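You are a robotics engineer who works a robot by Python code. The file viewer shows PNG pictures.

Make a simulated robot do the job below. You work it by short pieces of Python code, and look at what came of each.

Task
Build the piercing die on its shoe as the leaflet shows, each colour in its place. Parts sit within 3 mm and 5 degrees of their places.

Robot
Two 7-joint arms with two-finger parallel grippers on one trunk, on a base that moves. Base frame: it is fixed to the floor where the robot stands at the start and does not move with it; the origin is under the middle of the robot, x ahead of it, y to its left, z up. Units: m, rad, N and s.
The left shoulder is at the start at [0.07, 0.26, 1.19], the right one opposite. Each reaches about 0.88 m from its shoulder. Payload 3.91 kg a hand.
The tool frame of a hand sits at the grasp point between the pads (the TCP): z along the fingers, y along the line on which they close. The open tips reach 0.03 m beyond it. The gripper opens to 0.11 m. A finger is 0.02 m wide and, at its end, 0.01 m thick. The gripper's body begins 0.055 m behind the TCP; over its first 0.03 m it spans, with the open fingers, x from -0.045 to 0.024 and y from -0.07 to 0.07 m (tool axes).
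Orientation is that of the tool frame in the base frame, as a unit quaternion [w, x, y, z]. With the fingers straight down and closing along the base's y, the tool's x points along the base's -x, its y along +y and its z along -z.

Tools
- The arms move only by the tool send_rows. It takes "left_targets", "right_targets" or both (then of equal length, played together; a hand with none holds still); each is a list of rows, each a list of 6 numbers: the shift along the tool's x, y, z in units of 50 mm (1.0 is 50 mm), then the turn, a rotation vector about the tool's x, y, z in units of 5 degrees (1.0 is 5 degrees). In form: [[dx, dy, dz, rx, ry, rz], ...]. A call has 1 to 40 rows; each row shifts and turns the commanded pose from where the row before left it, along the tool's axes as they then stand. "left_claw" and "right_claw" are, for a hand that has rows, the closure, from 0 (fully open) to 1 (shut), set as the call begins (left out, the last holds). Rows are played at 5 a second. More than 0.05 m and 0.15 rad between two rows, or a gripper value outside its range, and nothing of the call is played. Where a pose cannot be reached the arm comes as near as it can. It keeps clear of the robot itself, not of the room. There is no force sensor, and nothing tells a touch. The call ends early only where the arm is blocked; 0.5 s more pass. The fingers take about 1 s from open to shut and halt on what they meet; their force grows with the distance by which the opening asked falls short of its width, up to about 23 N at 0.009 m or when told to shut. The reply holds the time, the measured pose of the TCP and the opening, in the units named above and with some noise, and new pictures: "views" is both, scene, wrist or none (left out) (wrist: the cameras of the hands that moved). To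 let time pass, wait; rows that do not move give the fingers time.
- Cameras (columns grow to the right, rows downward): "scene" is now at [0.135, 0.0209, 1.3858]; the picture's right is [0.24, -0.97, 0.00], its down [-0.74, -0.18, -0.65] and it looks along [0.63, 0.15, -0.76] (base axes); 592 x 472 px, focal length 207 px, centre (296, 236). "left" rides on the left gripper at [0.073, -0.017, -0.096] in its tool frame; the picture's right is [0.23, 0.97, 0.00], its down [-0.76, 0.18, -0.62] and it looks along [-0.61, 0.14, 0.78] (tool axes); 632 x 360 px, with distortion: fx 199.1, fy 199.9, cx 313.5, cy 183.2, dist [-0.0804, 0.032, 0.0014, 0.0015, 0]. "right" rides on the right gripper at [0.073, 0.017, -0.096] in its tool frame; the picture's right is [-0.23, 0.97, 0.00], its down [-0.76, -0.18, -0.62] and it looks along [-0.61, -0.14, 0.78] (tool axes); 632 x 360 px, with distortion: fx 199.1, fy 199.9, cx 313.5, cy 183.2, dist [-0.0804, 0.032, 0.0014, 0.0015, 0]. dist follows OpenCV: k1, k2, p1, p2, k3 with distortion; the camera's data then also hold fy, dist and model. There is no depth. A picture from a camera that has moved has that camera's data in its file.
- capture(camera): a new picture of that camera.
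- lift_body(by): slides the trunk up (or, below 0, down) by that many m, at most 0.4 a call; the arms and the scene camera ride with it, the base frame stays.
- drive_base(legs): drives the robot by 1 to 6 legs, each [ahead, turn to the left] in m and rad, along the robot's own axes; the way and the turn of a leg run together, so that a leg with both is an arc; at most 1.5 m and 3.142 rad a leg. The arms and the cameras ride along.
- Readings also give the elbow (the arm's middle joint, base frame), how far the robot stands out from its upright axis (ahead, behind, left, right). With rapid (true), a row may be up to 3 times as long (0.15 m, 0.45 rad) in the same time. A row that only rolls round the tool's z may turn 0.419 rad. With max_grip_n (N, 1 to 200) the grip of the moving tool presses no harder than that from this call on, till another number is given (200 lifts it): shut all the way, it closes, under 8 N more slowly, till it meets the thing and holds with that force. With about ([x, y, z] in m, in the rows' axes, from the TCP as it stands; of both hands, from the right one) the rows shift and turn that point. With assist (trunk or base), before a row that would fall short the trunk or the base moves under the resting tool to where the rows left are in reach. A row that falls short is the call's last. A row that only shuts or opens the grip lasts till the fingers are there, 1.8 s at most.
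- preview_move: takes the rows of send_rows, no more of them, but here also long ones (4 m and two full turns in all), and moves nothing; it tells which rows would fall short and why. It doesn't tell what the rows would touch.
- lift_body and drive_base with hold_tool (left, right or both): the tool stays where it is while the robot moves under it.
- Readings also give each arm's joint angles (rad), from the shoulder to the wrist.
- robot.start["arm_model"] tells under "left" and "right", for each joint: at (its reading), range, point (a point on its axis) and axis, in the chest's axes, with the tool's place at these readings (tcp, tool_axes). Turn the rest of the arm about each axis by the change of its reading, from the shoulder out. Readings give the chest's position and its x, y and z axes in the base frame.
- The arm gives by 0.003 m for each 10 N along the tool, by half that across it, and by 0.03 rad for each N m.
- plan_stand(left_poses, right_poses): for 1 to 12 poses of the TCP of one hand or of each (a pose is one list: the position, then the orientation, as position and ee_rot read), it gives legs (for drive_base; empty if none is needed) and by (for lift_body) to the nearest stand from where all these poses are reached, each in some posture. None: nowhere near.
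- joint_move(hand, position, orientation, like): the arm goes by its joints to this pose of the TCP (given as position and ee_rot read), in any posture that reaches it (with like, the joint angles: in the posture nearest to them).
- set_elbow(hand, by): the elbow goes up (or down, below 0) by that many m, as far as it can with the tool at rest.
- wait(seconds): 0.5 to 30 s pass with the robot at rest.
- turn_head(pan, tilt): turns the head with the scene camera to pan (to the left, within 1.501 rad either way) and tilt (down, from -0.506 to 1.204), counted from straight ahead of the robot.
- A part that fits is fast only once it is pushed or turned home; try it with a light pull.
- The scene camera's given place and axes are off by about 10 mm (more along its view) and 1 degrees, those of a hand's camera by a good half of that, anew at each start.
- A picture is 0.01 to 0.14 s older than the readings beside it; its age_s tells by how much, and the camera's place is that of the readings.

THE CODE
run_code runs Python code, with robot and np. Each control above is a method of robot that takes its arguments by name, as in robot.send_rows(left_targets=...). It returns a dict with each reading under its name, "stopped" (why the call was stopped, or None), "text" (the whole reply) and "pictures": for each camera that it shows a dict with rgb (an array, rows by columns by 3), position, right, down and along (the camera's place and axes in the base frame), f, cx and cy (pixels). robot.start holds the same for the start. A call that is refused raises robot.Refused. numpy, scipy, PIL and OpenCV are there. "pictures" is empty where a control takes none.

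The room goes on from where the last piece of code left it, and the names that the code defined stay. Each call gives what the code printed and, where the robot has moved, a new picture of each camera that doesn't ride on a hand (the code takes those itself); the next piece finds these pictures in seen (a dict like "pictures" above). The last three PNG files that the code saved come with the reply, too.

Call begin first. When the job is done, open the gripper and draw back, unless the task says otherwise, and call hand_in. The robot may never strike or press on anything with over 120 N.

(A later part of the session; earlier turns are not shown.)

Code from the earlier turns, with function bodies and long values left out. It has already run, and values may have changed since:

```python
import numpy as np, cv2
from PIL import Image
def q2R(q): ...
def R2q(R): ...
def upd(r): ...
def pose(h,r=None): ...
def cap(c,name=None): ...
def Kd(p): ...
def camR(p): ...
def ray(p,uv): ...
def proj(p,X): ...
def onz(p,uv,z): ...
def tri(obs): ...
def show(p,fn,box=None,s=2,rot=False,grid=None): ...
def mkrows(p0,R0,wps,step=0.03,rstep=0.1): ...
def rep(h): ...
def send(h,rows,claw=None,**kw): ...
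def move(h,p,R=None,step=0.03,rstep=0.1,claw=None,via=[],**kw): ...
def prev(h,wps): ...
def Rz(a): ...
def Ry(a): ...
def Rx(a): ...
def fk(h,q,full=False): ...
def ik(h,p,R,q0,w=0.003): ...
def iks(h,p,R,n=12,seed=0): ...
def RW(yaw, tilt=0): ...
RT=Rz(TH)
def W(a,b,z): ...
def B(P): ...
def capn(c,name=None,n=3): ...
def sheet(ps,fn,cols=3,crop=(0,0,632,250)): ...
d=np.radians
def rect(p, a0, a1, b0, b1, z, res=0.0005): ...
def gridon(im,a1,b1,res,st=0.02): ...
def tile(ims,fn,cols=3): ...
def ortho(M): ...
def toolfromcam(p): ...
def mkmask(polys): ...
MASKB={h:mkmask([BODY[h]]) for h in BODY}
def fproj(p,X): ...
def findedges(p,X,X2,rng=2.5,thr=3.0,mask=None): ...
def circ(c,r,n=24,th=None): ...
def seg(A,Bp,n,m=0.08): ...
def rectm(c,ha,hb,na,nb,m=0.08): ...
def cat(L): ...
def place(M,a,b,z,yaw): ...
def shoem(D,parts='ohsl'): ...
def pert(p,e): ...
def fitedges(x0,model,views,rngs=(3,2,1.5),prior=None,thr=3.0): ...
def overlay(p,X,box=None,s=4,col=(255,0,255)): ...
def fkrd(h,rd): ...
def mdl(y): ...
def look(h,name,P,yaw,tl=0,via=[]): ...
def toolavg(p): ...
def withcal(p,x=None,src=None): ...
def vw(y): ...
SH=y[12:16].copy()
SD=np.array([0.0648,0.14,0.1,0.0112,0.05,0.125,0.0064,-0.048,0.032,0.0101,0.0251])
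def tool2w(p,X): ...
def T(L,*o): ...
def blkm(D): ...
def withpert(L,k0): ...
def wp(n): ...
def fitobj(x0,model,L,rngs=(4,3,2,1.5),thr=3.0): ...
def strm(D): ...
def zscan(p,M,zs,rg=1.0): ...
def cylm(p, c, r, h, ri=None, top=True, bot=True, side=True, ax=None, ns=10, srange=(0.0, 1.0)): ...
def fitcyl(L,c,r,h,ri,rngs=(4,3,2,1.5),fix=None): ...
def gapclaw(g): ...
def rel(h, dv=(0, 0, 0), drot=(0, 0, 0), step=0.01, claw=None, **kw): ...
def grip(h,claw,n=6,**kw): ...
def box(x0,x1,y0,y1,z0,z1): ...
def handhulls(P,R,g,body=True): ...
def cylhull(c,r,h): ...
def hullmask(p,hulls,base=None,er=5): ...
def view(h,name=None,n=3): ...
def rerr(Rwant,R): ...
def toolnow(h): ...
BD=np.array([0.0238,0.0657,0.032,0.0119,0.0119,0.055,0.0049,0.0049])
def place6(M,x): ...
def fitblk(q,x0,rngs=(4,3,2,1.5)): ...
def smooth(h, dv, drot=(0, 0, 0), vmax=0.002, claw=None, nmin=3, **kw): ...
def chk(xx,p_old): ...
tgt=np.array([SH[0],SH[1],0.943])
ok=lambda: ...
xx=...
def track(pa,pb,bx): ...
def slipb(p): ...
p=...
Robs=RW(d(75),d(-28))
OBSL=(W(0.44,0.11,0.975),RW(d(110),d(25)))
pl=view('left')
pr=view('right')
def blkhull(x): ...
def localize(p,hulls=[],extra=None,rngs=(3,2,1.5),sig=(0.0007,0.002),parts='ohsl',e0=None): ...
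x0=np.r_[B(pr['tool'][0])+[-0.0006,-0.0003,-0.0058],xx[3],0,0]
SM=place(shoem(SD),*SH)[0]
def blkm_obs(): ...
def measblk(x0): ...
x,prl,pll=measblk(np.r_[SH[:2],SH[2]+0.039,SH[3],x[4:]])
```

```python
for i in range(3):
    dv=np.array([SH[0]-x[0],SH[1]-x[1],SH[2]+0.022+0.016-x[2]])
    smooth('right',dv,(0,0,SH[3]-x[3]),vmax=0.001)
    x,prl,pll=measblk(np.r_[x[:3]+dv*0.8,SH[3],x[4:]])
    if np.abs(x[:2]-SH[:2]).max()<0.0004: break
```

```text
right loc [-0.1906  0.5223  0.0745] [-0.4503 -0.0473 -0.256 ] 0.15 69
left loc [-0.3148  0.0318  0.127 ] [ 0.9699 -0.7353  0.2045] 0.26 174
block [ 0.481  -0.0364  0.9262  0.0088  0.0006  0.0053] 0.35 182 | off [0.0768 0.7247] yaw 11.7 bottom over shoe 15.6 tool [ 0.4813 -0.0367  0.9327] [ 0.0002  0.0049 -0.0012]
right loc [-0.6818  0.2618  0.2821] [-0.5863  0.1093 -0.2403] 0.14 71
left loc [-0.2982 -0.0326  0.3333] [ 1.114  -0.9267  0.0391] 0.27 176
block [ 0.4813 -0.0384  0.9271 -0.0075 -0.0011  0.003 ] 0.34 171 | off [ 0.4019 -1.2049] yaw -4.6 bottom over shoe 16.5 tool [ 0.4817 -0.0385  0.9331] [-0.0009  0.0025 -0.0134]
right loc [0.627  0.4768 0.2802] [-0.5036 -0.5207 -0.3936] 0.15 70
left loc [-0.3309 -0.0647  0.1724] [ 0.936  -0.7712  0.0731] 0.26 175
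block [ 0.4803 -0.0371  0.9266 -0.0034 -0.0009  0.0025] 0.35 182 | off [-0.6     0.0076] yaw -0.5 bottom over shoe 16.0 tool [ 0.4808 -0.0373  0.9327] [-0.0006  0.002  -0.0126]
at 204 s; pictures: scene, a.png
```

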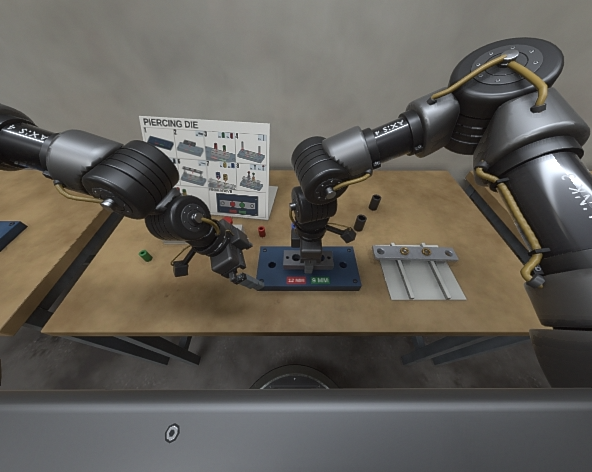

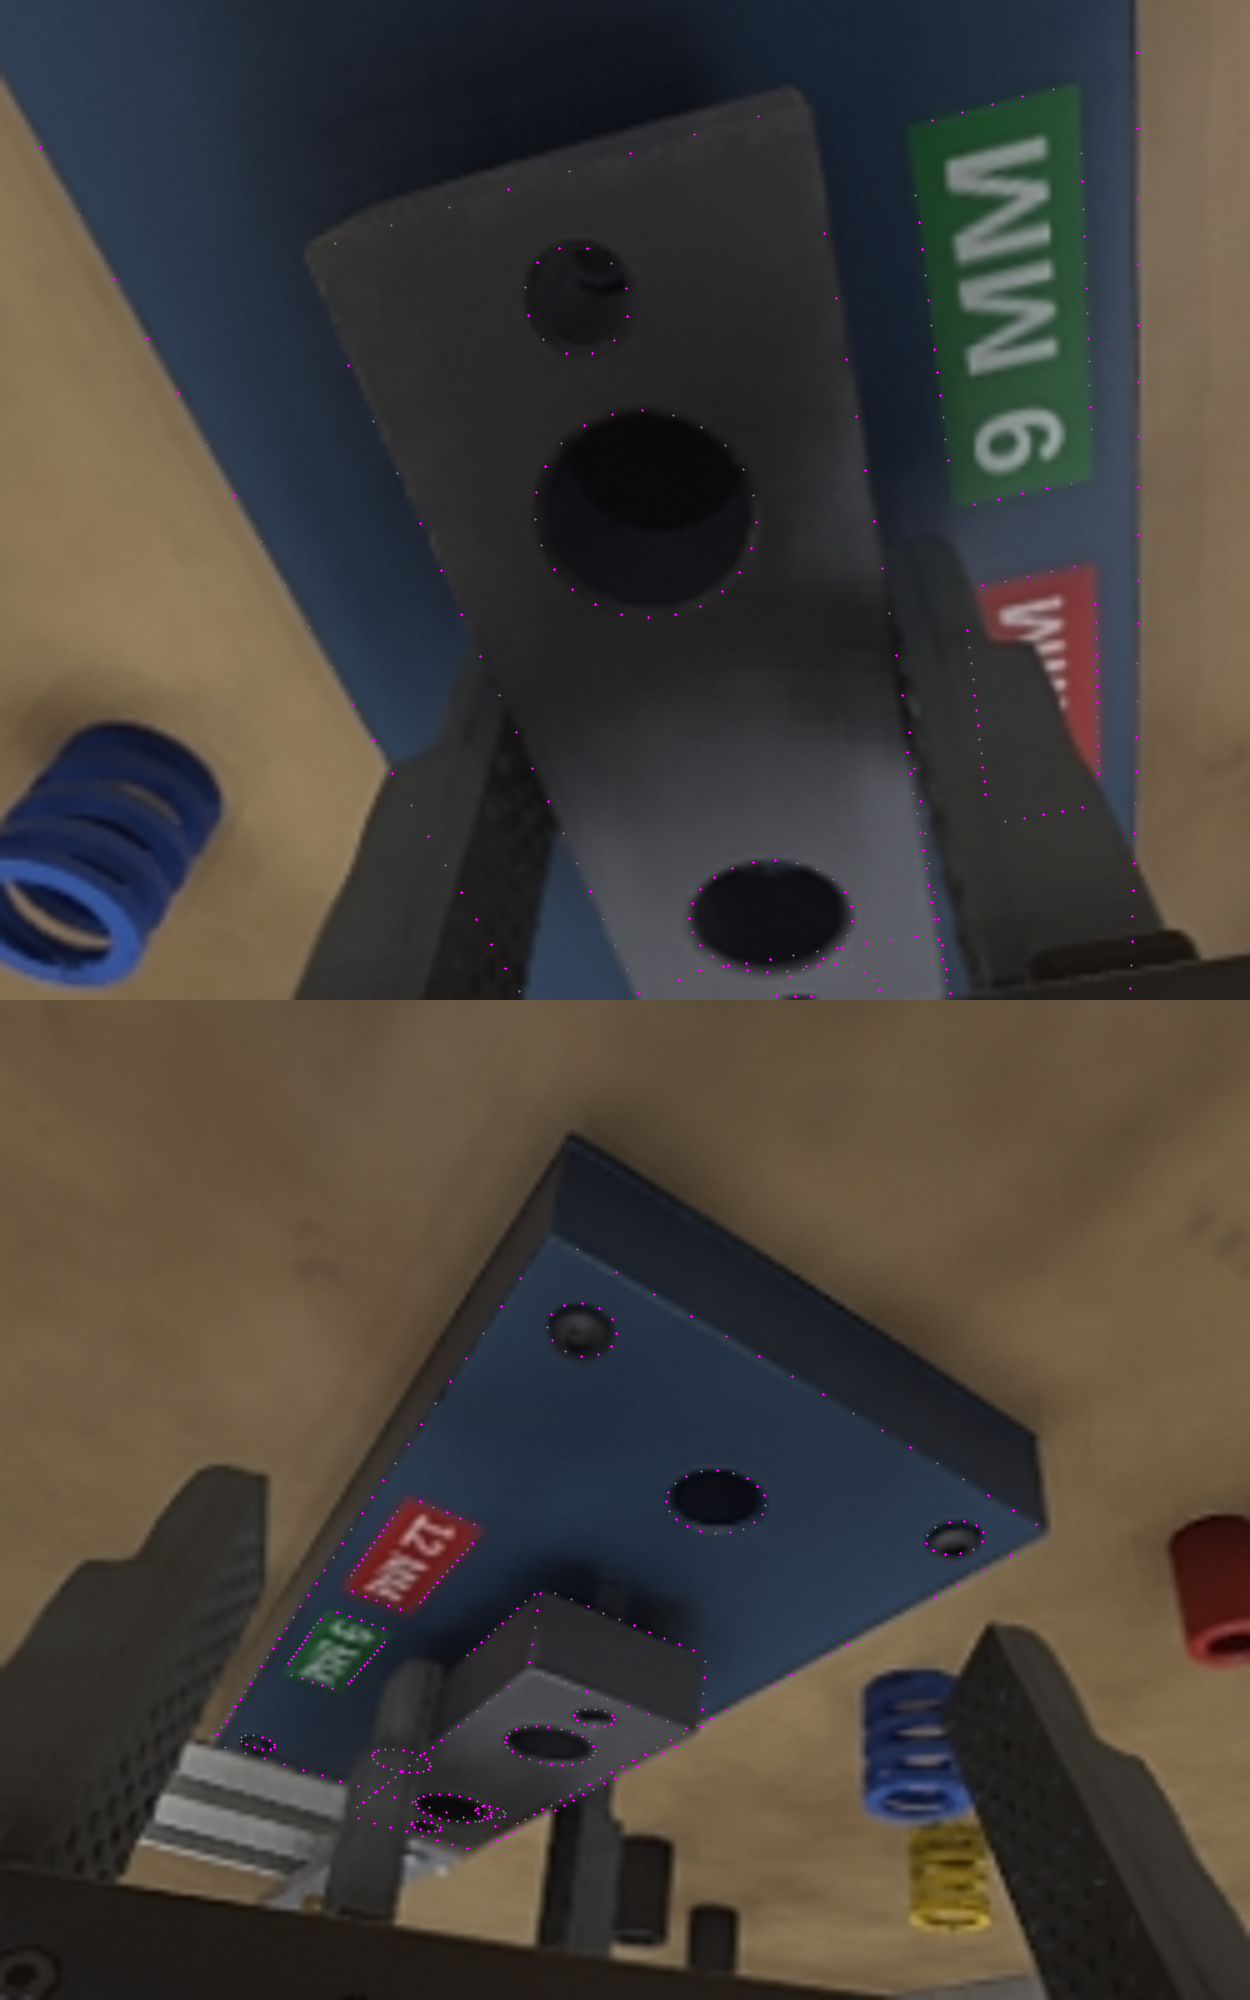

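```python
smooth('right',(0.0003,0,-0.006),vmax=0.0008)
x,prl,pll=measblk(np.r_[SH[:2],x[2]-0.006,SH[3],x[4:]]); print(slipb(prl))
```

```text
right loc [0.1642 0.643  0.2163] [-0.3966 -0.0708 -0.2085] 0.16 72
left loc [0.5183 0.4122 0.6839] [ 0.6728 -1.2812  0.5136] 0.26 173
block [ 0.4811 -0.0372  0.9219 -0.0057 -0.0079  0.0005] 0.36 185 | off [ 0.186  -0.0767] yaw -2.8 bottom over shoe 11.3 tool [ 0.4814 -0.0371  0.9279] [-0.0083  0.0003 -0.0101]
[-0.3814  0.2608  0.0965 -0.0008]
at 208 s; pictures: scene, a.png
```

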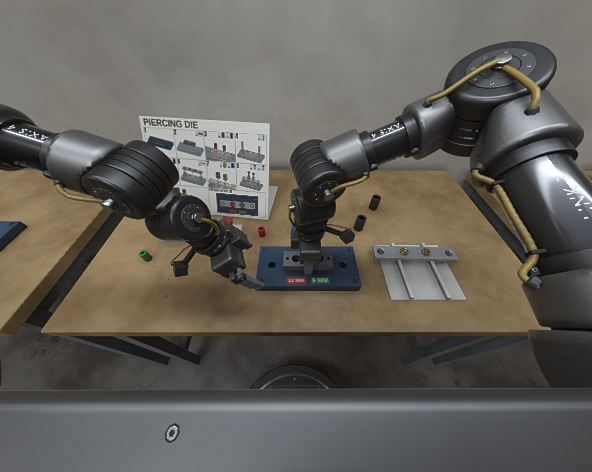

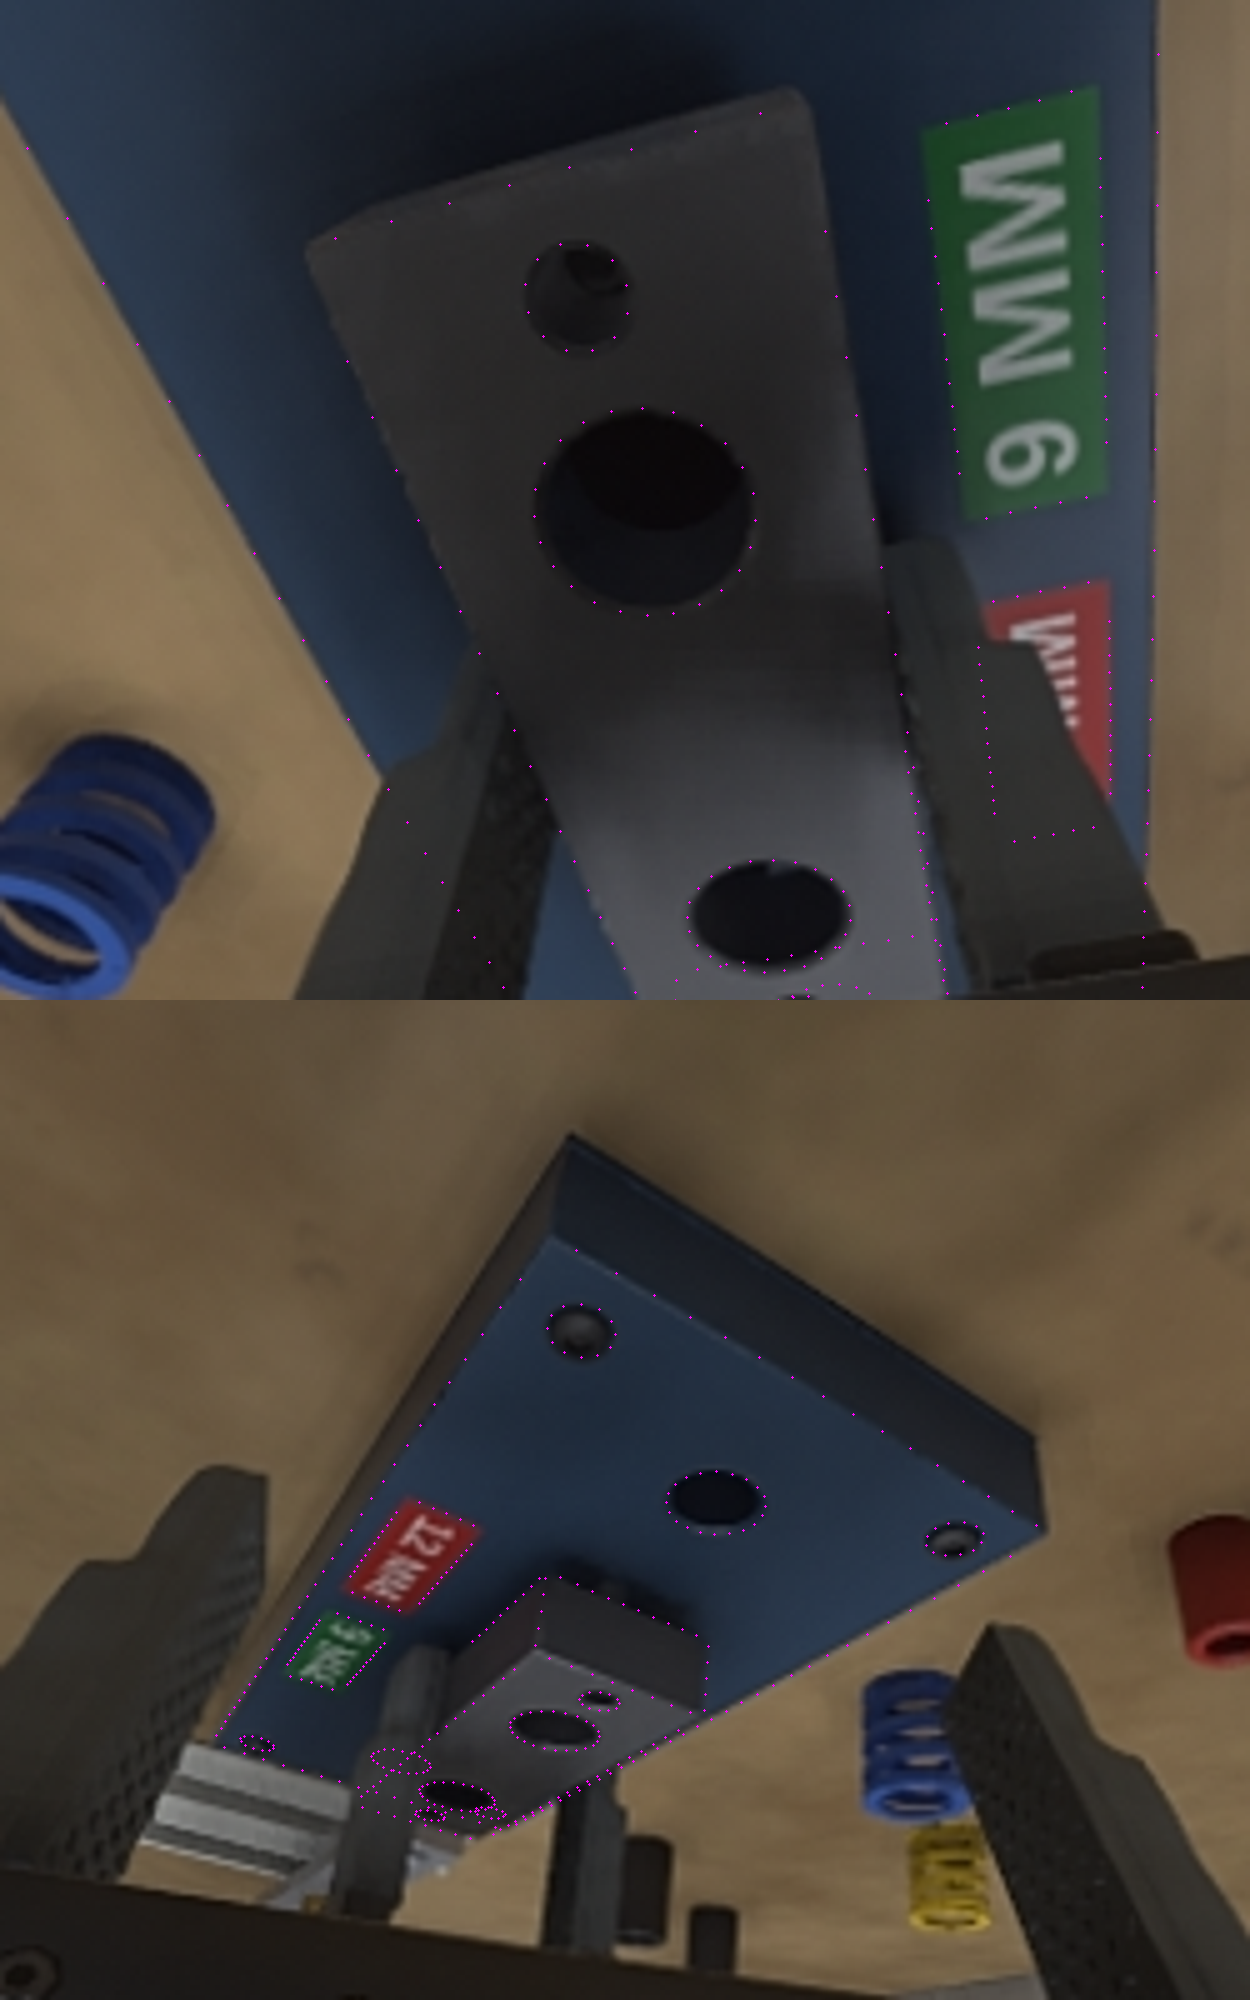

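```python
smooth('right',(0,0,-0.005),(0.003,0,0),vmax=0.0008)
x,prl,pll=measblk(np.r_[SH[:2],x[2]-0.005,SH[3],x[4:]]); print(slipb(prl))
if x[2]-0.022-SH[2]<0.008:
    dz=-(B(prl['tool'][0])[2]-0.03-SH[2]-0.0005)
    print(dz); smooth('right',(0,0,dz),vmax=0.0008)
    x,prl,pll=measblk(np.r_[SH[:2],x[2]+dz,SH[3],x[4:]]); print(slipb(prl))
```

```text
right loc [ 0.8136  0.4113 -0.3239] [-0.4066 -0.3459 -0.3282] 0.14 67
left loc [ 0.6179 -0.0409  0.4244] [ 0.69   -1.2863  0.9703] 0.27 175
block [ 0.4809 -0.0373  0.9163 -0.0028 -0.0003  0.0013] 0.35 182 | off [ 0.0434 -0.1944] yaw 0.1 bottom over shoe 5.7 tool [ 0.4814 -0.0374  0.9224] [ 0.0001  0.001  -0.009 ]
[-0.1266  0.3087  0.1724 -0.1391]
-0.003280928278515061
right loc [-0.1705 -0.0935 -0.1601] [-0.5519  0.1155 -0.286 ] 0.15 66
left loc [ 0.2576 -0.583   0.1394] [ 0.8463 -0.8848  0.7237] 0.26 181
block [ 0.4813 -0.0372  0.9135 -0.0067 -0.0039  0.0002] 0.36 184 | off [ 0.4035 -0.0903] yaw -3.8 bottom over shoe 2.9 tool [ 0.4814 -0.0371  0.9202] [-0.0025  0.0001 -0.0087]
[-0.1323  0.3691  0.1507 -0.1451]
at 214 s; pictures: scene, a.png
```

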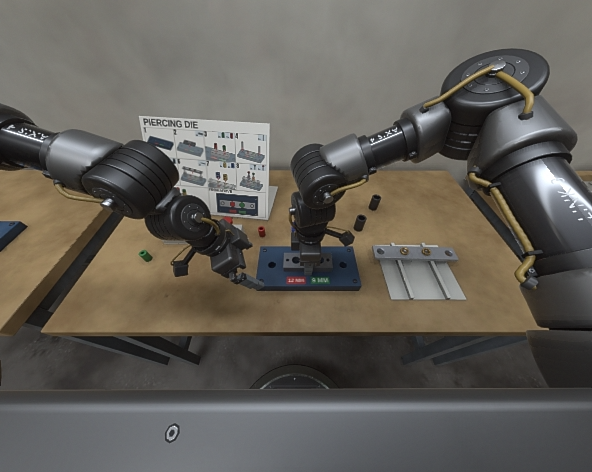

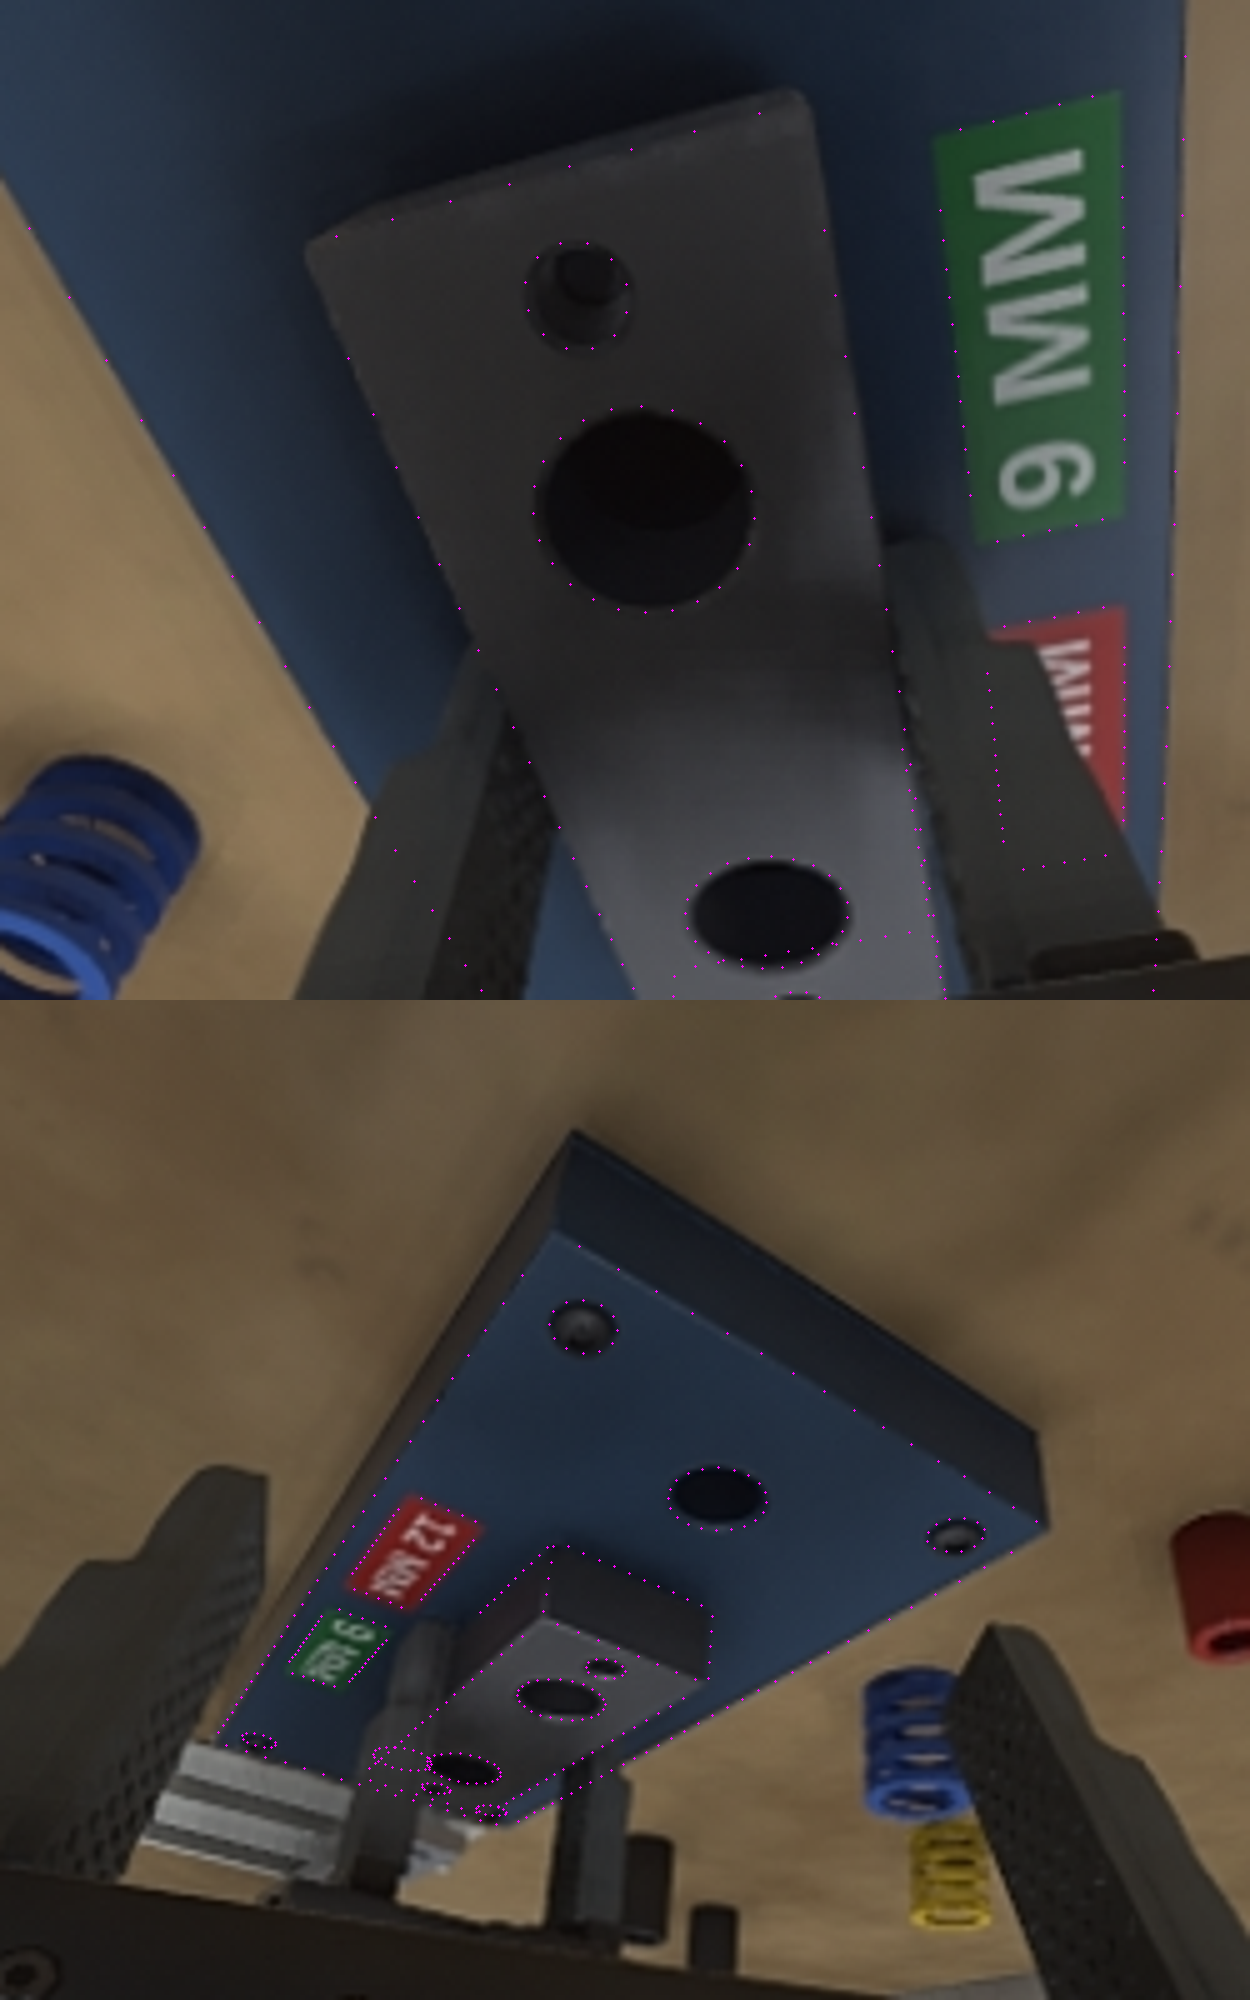

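```python
smooth('right',(0,0,-0.001),vmax=0.0008)
grip('right',gapclaw(0.066),6)
rel('right',(0,0,0.05),step=0.01)
x,prl,pll=measblk(np.r_[SH[:2],SH[2]+0.022,SH[3],0,0])
```

```text
gap 0.0657
right loc [-0.4908  0.1787  0.0482] [-1.1299  0.4338 -0.355 ] 0.21 105
left loc [0.6924 0.3285 0.3493] [ 0.7476 -1.8573  1.3209] 0.25 200
block [ 0.4807 -0.0368  0.9105 -0.0115 -0.0016 -0.0002] 0.31 274 | off [-0.1549  0.313 ] yaw -8.5 bottom over shoe -0.1 tool [ 0.4819 -0.0377  0.9678] [-0.0006 -0.0003 -0.0082]
at 219 s; pictures: scene, a.png
```

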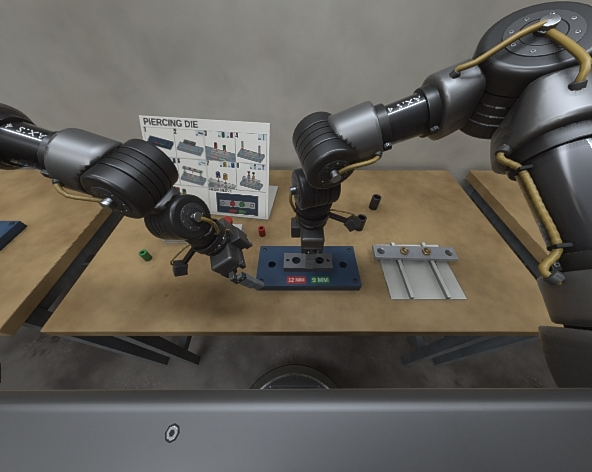

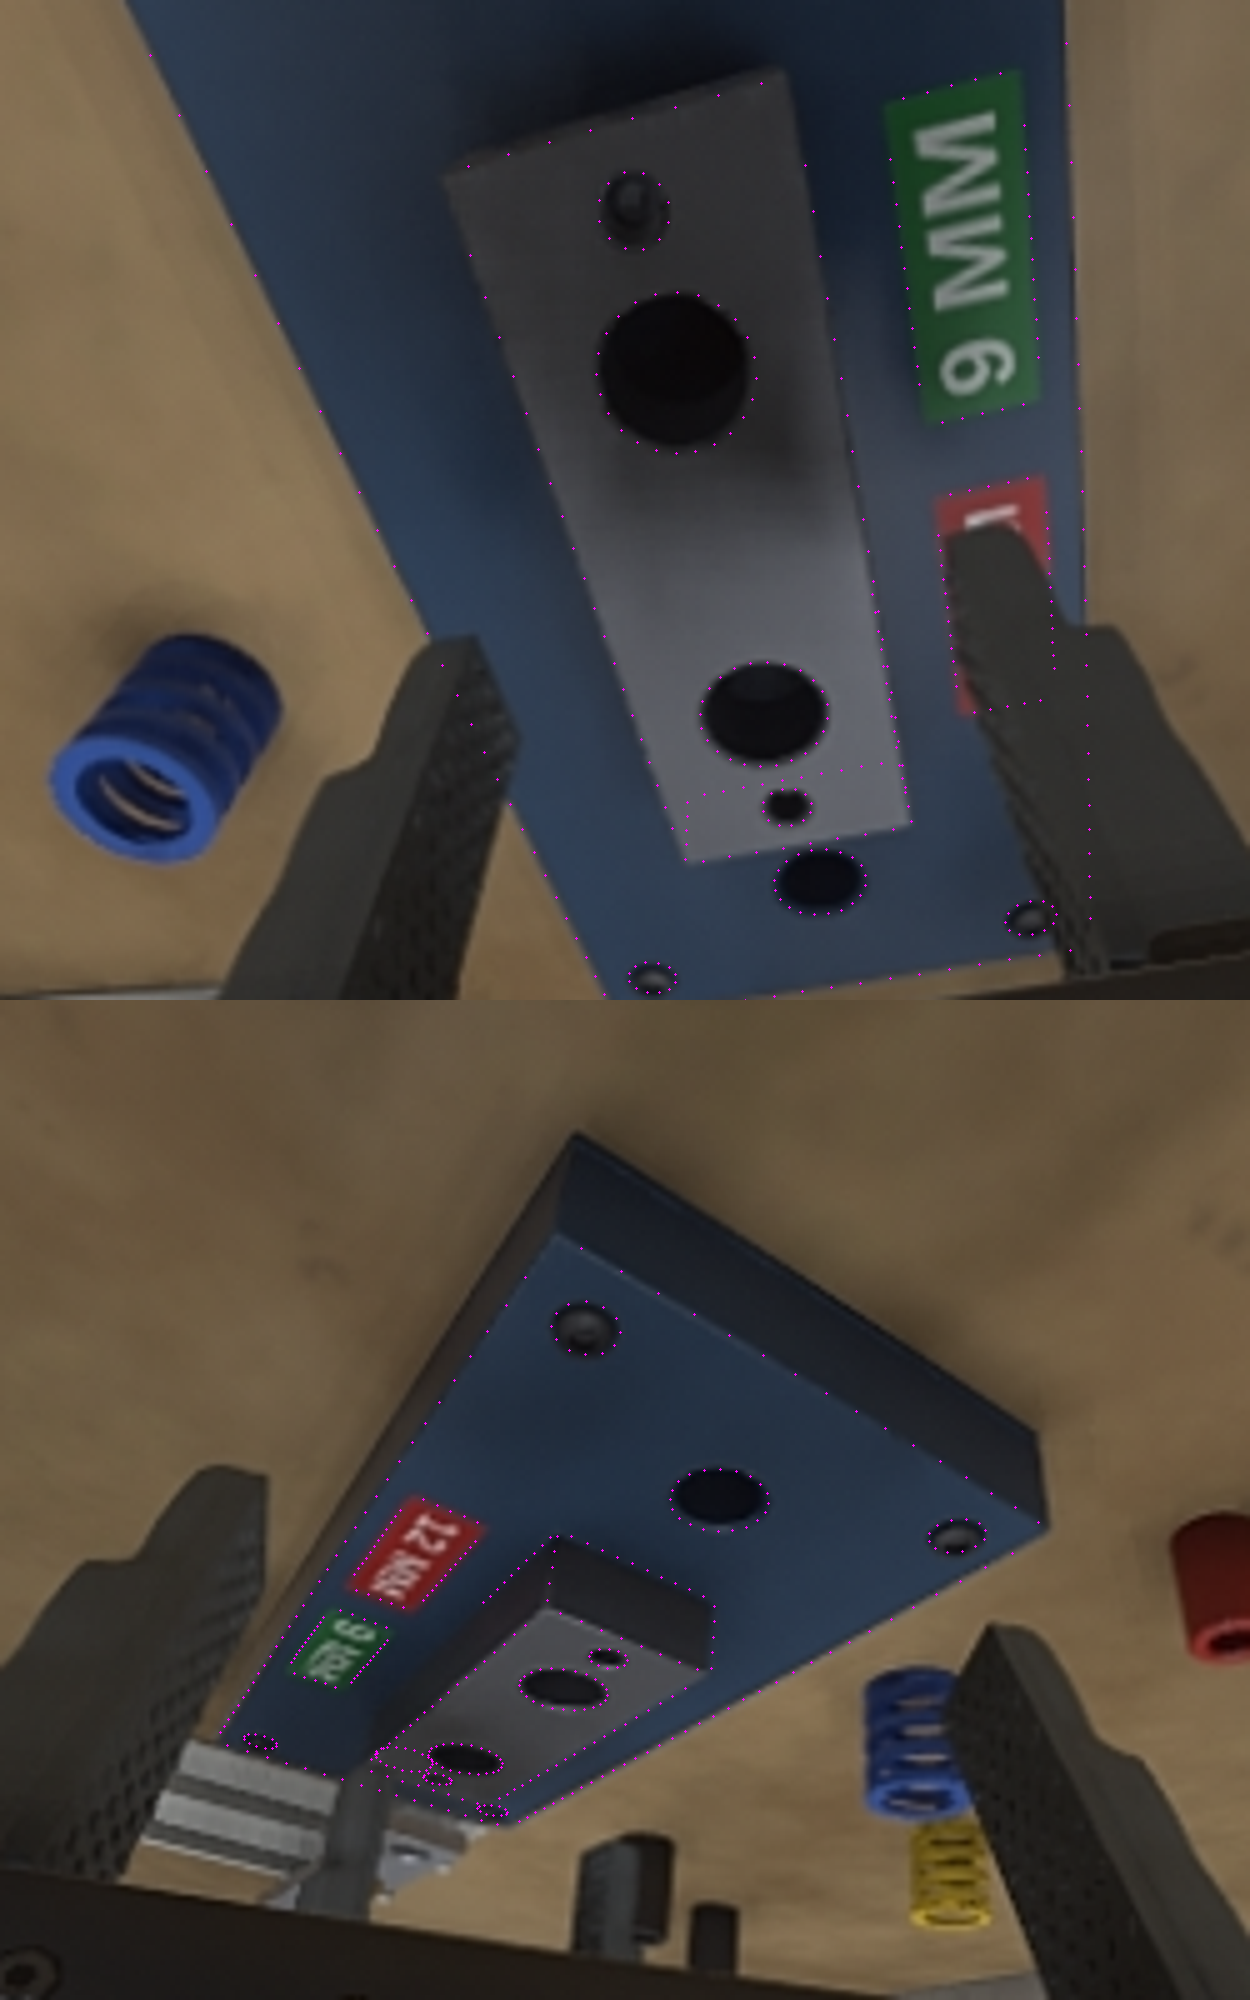

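```python
BLK=np.r_[x[:2],SH[2]+0.022,-0.009,0,0]
def OBSR(b,z=0.975): return (W(0.44,b,z),RW(d(-110),d(25)))
move('right',*OBSR(-0.19),via=[(W(0.47,-0.12,0.99),RW(d(-90)))],step=0.02)
def cylx(p,x,r,h,ri=None,top=True,bot=True,side=(0.02,0.98),ns=12):
    # x: bottom centre (bench) and the axis' slopes in a, b
    u=RT@np.array([x[3],x[4],1.]); u/=np.linalg.norm(u); c=W(*x[:3])
    v=np.array(p['position'])-c; e1=v-u*(v@u); D=np.linalg.norm(e1); e1/=D; e2=np.cross(u,e1)
    al=np.arccos(min(0.99,r/D)); L=[]
    ring=lambda z,rr,t:c+u*z+rr*(np.cos(t)[:,None]*e1+np.sin(t)[:,None]*e2)
    def arc(z,rr,t): L.append((ring(z,rr,t),ring(z,rr,t+0.01)))
    full=np.arange(24)*np.pi/12
    if top: arc(h,r,full)
    if ri: arc(h,ri,full[::2]+0.1)
    if bot: arc(0,r,np.linspace(-al,al,14)*0.9)
    if side:
        for s in(1,-1):
            e=ring(0,r,np.array([s*al]))[0]; L.append(seg(e+u*h*side[0],e+u*h*side[1],ns,0))
    return cat(L)
def cylxhull(x,r,h):
    u=RT@np.array([x[3],x[4],1.]); c=W(*x[:3]); return np.vstack([circ(c,r,16)[0],circ(c+u*h,r,16)[0]])
DIM={'red':(0.0109,0.0322,0.0063),'green':(0.0109,0.0322,0.0049),'spring':(0.0179,0.042,0.0124),'spacer':(0.0158,0.0502,0.0102)}
def crop_ov(p,X,c,w=60,hh=50,s=5):
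    u=fproj(p,np.array(c)[None])[0]; u=np.clip(u,[w,hh],[631-w,359-hh]).astype(int)
    return overlay(p,X,(u[0]-w,u[1]-hh,u[0]+w,u[1]+hh),s)
def findcyl(h,x0,dim,rngs=(4,3,2,1.5),**kw):
    # upright cylinder at a known height, seen from hand h; gives bench a, b in this view's frame
    p=view(h); f=lambda y:np.r_[y,x0[2],0,0]
    y,rms,n=fitedges(x0[:2],lambda y:cylx(p,f(y),*dim,**kw),lambda y:[p],rngs=rngs)
    print('part',y,round(rms,2),n,'tool',B(p['tool'][0]),'diff mm',(y-B(p['tool'][0])[:2])*1000)
    return f(y),p,crop_ov(p,cylx(p,f(y),*dim,**kw)[0],W(*y,x0[2]+dim[1]/2),80,60)
ZT=0.8592
Rw=RW(d(90))
move('left',W(0.614,0.1064,0.965),Rw,via=[(W(0.50,0.11,1.0),Rw),(W(0.614,0.1064,1.0),Rw)],claw=gapclaw(0.05),step=0.02)
xc,p,im=findcyl('left',np.array([0.614,0.1064,ZT]),DIM['red']); Image.fromarray(im).save('a.png'); print(rerr(Rw,p['tool'][1]))
show(p,'b.png',s=2)
```

```text
part [0.6145 0.1056] 0.32 74 tool [0.6166 0.1064 0.9658] diff mm [-2.1556 -0.8196]
[-0.0034  0.0022 -0.0002]
at 226 s; pictures: scene, a.png, b.png
```

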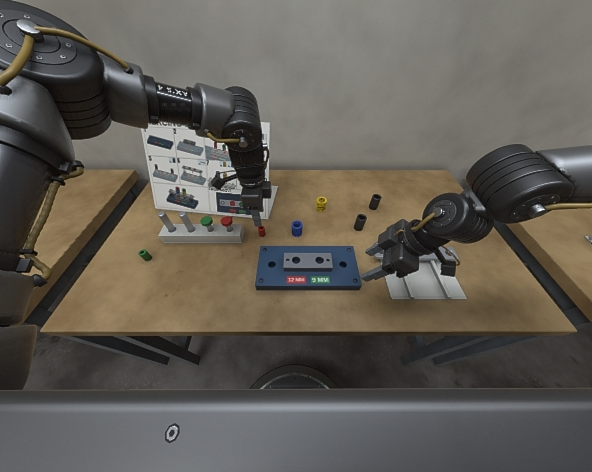

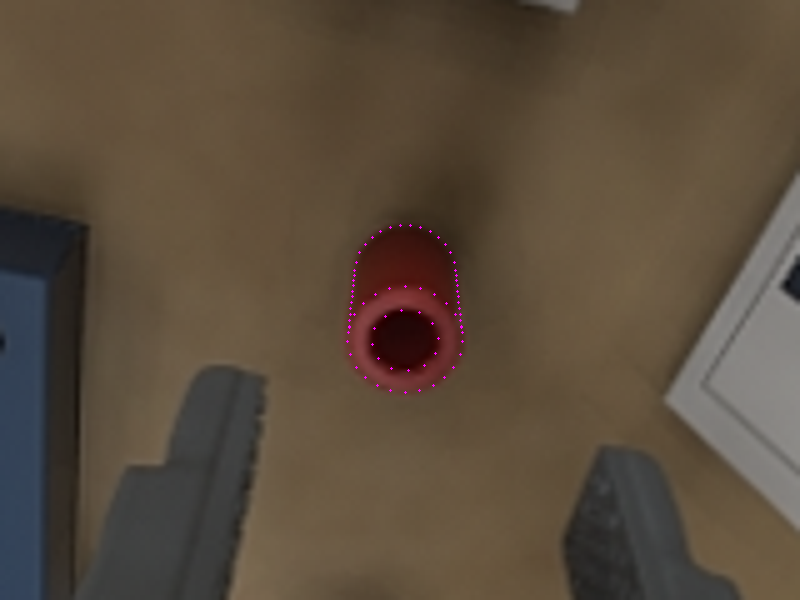

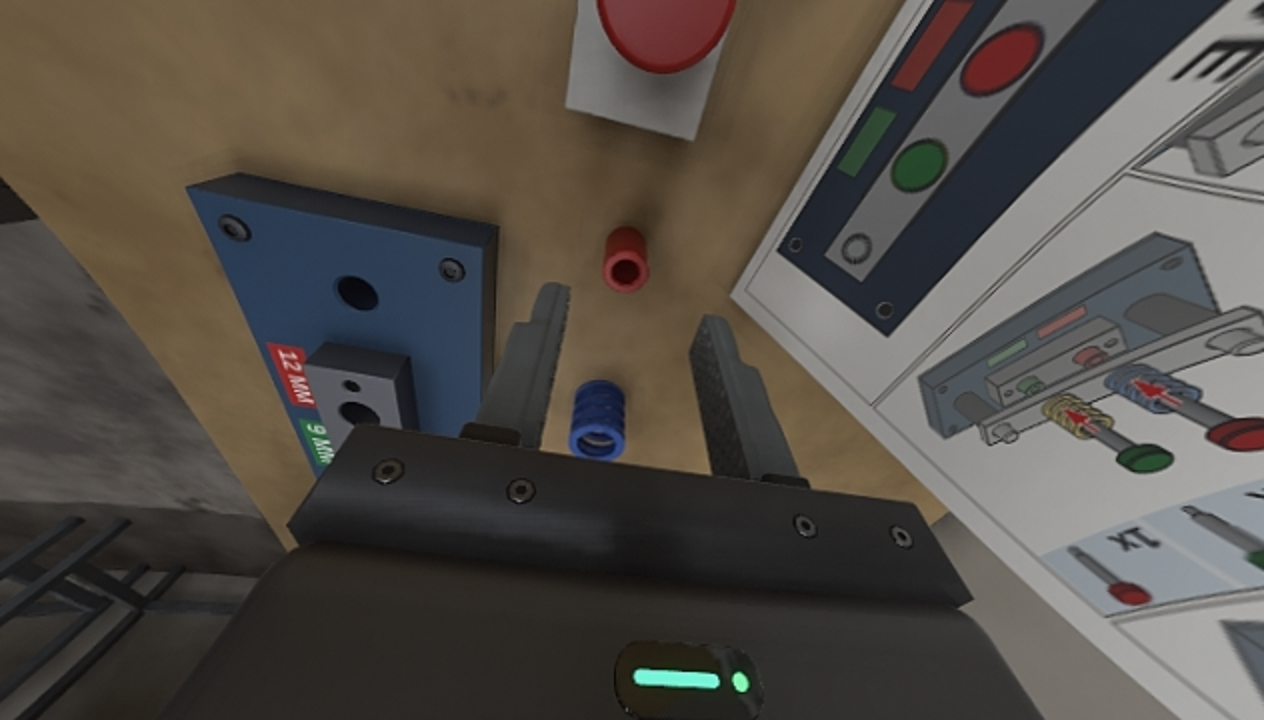

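```python
def pickcyl(h,xc,p,dim,depth,Rw,lift=0.012,**kw):
    ztcp=xc[2]+dim[1]-depth+0.03
    ims=[]
    for z in (xc[2]+dim[1]+0.03+0.006,ztcp):
        rel(h,np.r_[xc[:2],z]-B(p['tool'][0]),rerr(Rw,p['tool'][1])*0.7,step=0.008)
        xc,p,im=findcyl(h,xc,dim,**kw)
    for i in range(2):
        e=np.r_[xc[:2],ztcp]-B(p['tool'][0]); er=rerr(Rw,p['tool'][1])
        if np.abs(e).max()<0.001 and np.abs(er[:2]).max()<0.006: break
        rel(h,e*0.8,er*0.6); xc,p,im=findcyl(h,xc,dim,**kw)
    print('tilt',rerr(Rw,p['tool'][1])); ims.append(im)
    grip(h,gapclaw(2*dim[0]+0.006),4); grip(h,1.0,6)
    xc,pg,im=findcyl(h,xc,dim,**kw); ims.append(im)
    P,R=pg['tool']; held=dict(c=R.T@(W(*xc[:3])-P),u=R.T@np.array([0,0,1.]),dim=dim,p=pg)
    smooth(h,(0,0,lift),vmax=0.002)
    p=view(h); xh=heldx(held,p['tool']); ims.append(crop_ov(p,cylx(p,xh,*dim,**kw)[0],W(*xh[:2],xh[2]+dim[1]/2),80,60))
    print('gap',p['rd'][h+'_finger_gap'],'held',held['c'],held['u']); tile(ims,'a.png',2)
    return held
def heldx(held,tool):
    P,R=tool; c=B(P+R@held['c']); u=B(R@held['u']); return np.r_[c,u[:2]/u[2]]
held=pickcyl('left',xc,p,DIM['red'],0.012,Rw)
```

```text
part [0.6133 0.1067] 0.22 74 tool [0.6131 0.1053 0.9263] diff mm [0.2117 1.4231]
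part [0.6147 0.1054] 0.24 74 tool [0.6143 0.1058 0.9114] diff mm [ 0.3495 -0.4248]
part [0.614  0.1059] 0.22 74 tool [0.6139 0.1056 0.9091] diff mm [0.0442 0.3165]
tilt [ 0.0053  0.0015 -0.0012]
gap 0.0279
gap 0.0212
part [0.6144 0.1057] 0.17 34 tool [0.6142 0.1054 0.9089] diff mm [0.1963 0.2731]
gap 0.0212 held [0.0006 0.0002 0.0497] [-0.0061  0.0007 -1.    ]
at 236 s; pictures: scene, a.png
```

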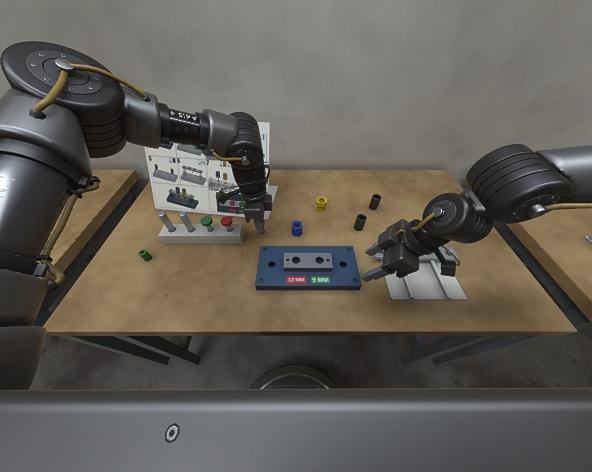

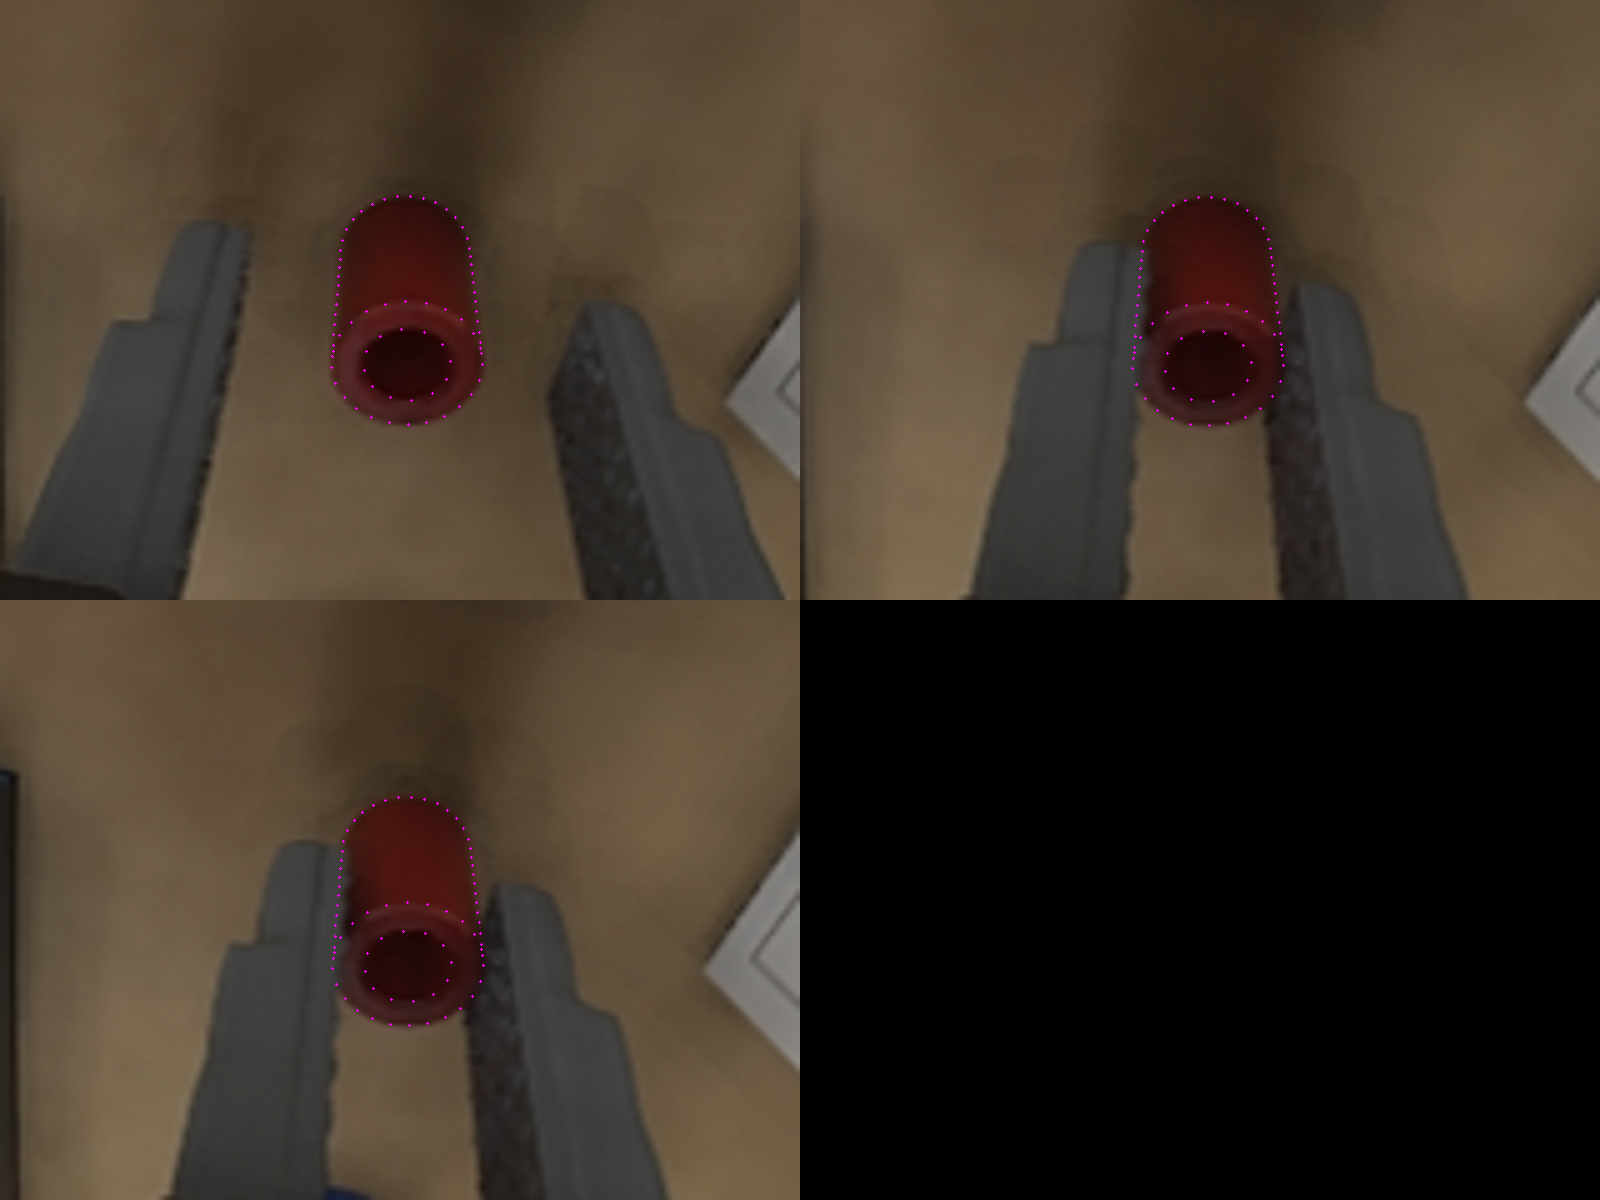

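```python
OCC=[blkhull(BLK)]        # things that hide the shoe
EXTRA=[]                  # (model, hulls that may hide it)
def localize2(p,held_hulls,rngs=(3,2,1.5),sig=(0.0007,0.002)):
    w=np.array([1/sig[0]]*3+[1/sig[1]]*3)*0.7
    q=dict(p); q['mask']=hullmask(p,OCC+held_hulls,p['mask0']); qs=[q]; Ms=[place(shoem(SD),*SH)]
    for M,hl in EXTRA:
        q=dict(p); q['mask']=hullmask(p,hl+held_hulls,p['mask0']); qs.append(q); Ms.append(M(p) if callable(M) else M)
    e,rms,n=fitedges(np.zeros(6),lambda e:Ms,lambda e:[pert(q,e) for q in qs],rngs=rngs,prior=lambda e:e*w)
    o=pert(p,e); o['loc']=(round(rms,2),n,np.round(B(e[:3])*1000,1)); o['Ms']=Ms; return o
EXTRA=[(place6(blkm(BD),BLK),[])]
def measure(h,held,tgt,kw={},kwo=None,obs=True,upd_held=True,fn='a.png',sig=(0.0007,0.0004,0.0007,0.01,0.004),marks=None):
    o='left' if h=='right' else 'right'; dim=held['dim']; kwo=kw if kwo is None else kwo
    ph=view(h); hl=[cylxhull(heldx(held,ph['tool']),held.get('rh',dim[0])+0.001,held.get('hh',dim[1]))]
    ph=localize2(ph,hl); x0=heldx(held,ph['tool']); ps=[ph]; kws=[kw]
    if obs: ps.append(localize2(view(o),hl)); kws.append(kwo)
    for q in ps: q['mask']=hullmask(q,held.get('occ',[]),q['mask0'])
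    w=0.7/np.array([sig[1],sig[0],sig[2],sig[4],sig[3]])
    x,rms,n=fitedges(x0,lambda x:[cylx(q,x,*dim,**k) for q,k in zip(ps,kws)],lambda x:ps,rngs=(3,2,1.5),prior=lambda x:(x-x0)*w)
    print('loc',[q['loc'] for q in ps])
    print('  part off mm',np.round((x[:3]-tgt)*1000,2),'slope',np.round(x[3:]*1000,1),'| by grip',np.round((x0[:3]-tgt)*1000,2),np.round(x0[3:]*1000,1),'rms',round(rms,2),n,'gap',ph['rd'][h+'_finger_gap'])
    ims=[]
    for q,k in zip(ps,kws):
        X=np.vstack([M[0] for M in q['Ms']]+[cylx(q,x,*dim,**k)[0]]+([] if marks is None else [marks]))
        ims.append(crop_ov(q,X,W(x[0],x[1],x[2]+0.008),75,70,6))
    tile(ims,fn,2); return x,x0,ps
def holepos(X,s): return np.array([X[0]-s*np.sin(X[3]),X[1]+s*np.cos(X[3]),X[2]])
tg=holepos(BLK,0.032); print(tg)
P=B(pose('left')[0])
move('left',W(tg[0],tg[1]-held['c'][0],tg[2]+held['c'][2]+0.012),Rw,via=[(W(P[0],P[1],0.985),Rw),(W(tg[0],tg[1],0.985),Rw)],step=0.012)
x,x0,ps=measure('left',held,tg)
```

```text
[ 0.481  -0.0048  0.9106]
loc [(0.25, 189, array([-0.7, -0.6, -0.1])), (0.27, 205, array([-1. , -0.4, -0.4]))]
  part off mm [-1.39 -0.03 11.34] slope [-1.9 -9.8] | by grip [-1.29 -0.3  10.96] [ -1.6 -10. ] rms 0.23 55 gap 0.0212
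at 242 s; pictures: scene, a.png
```

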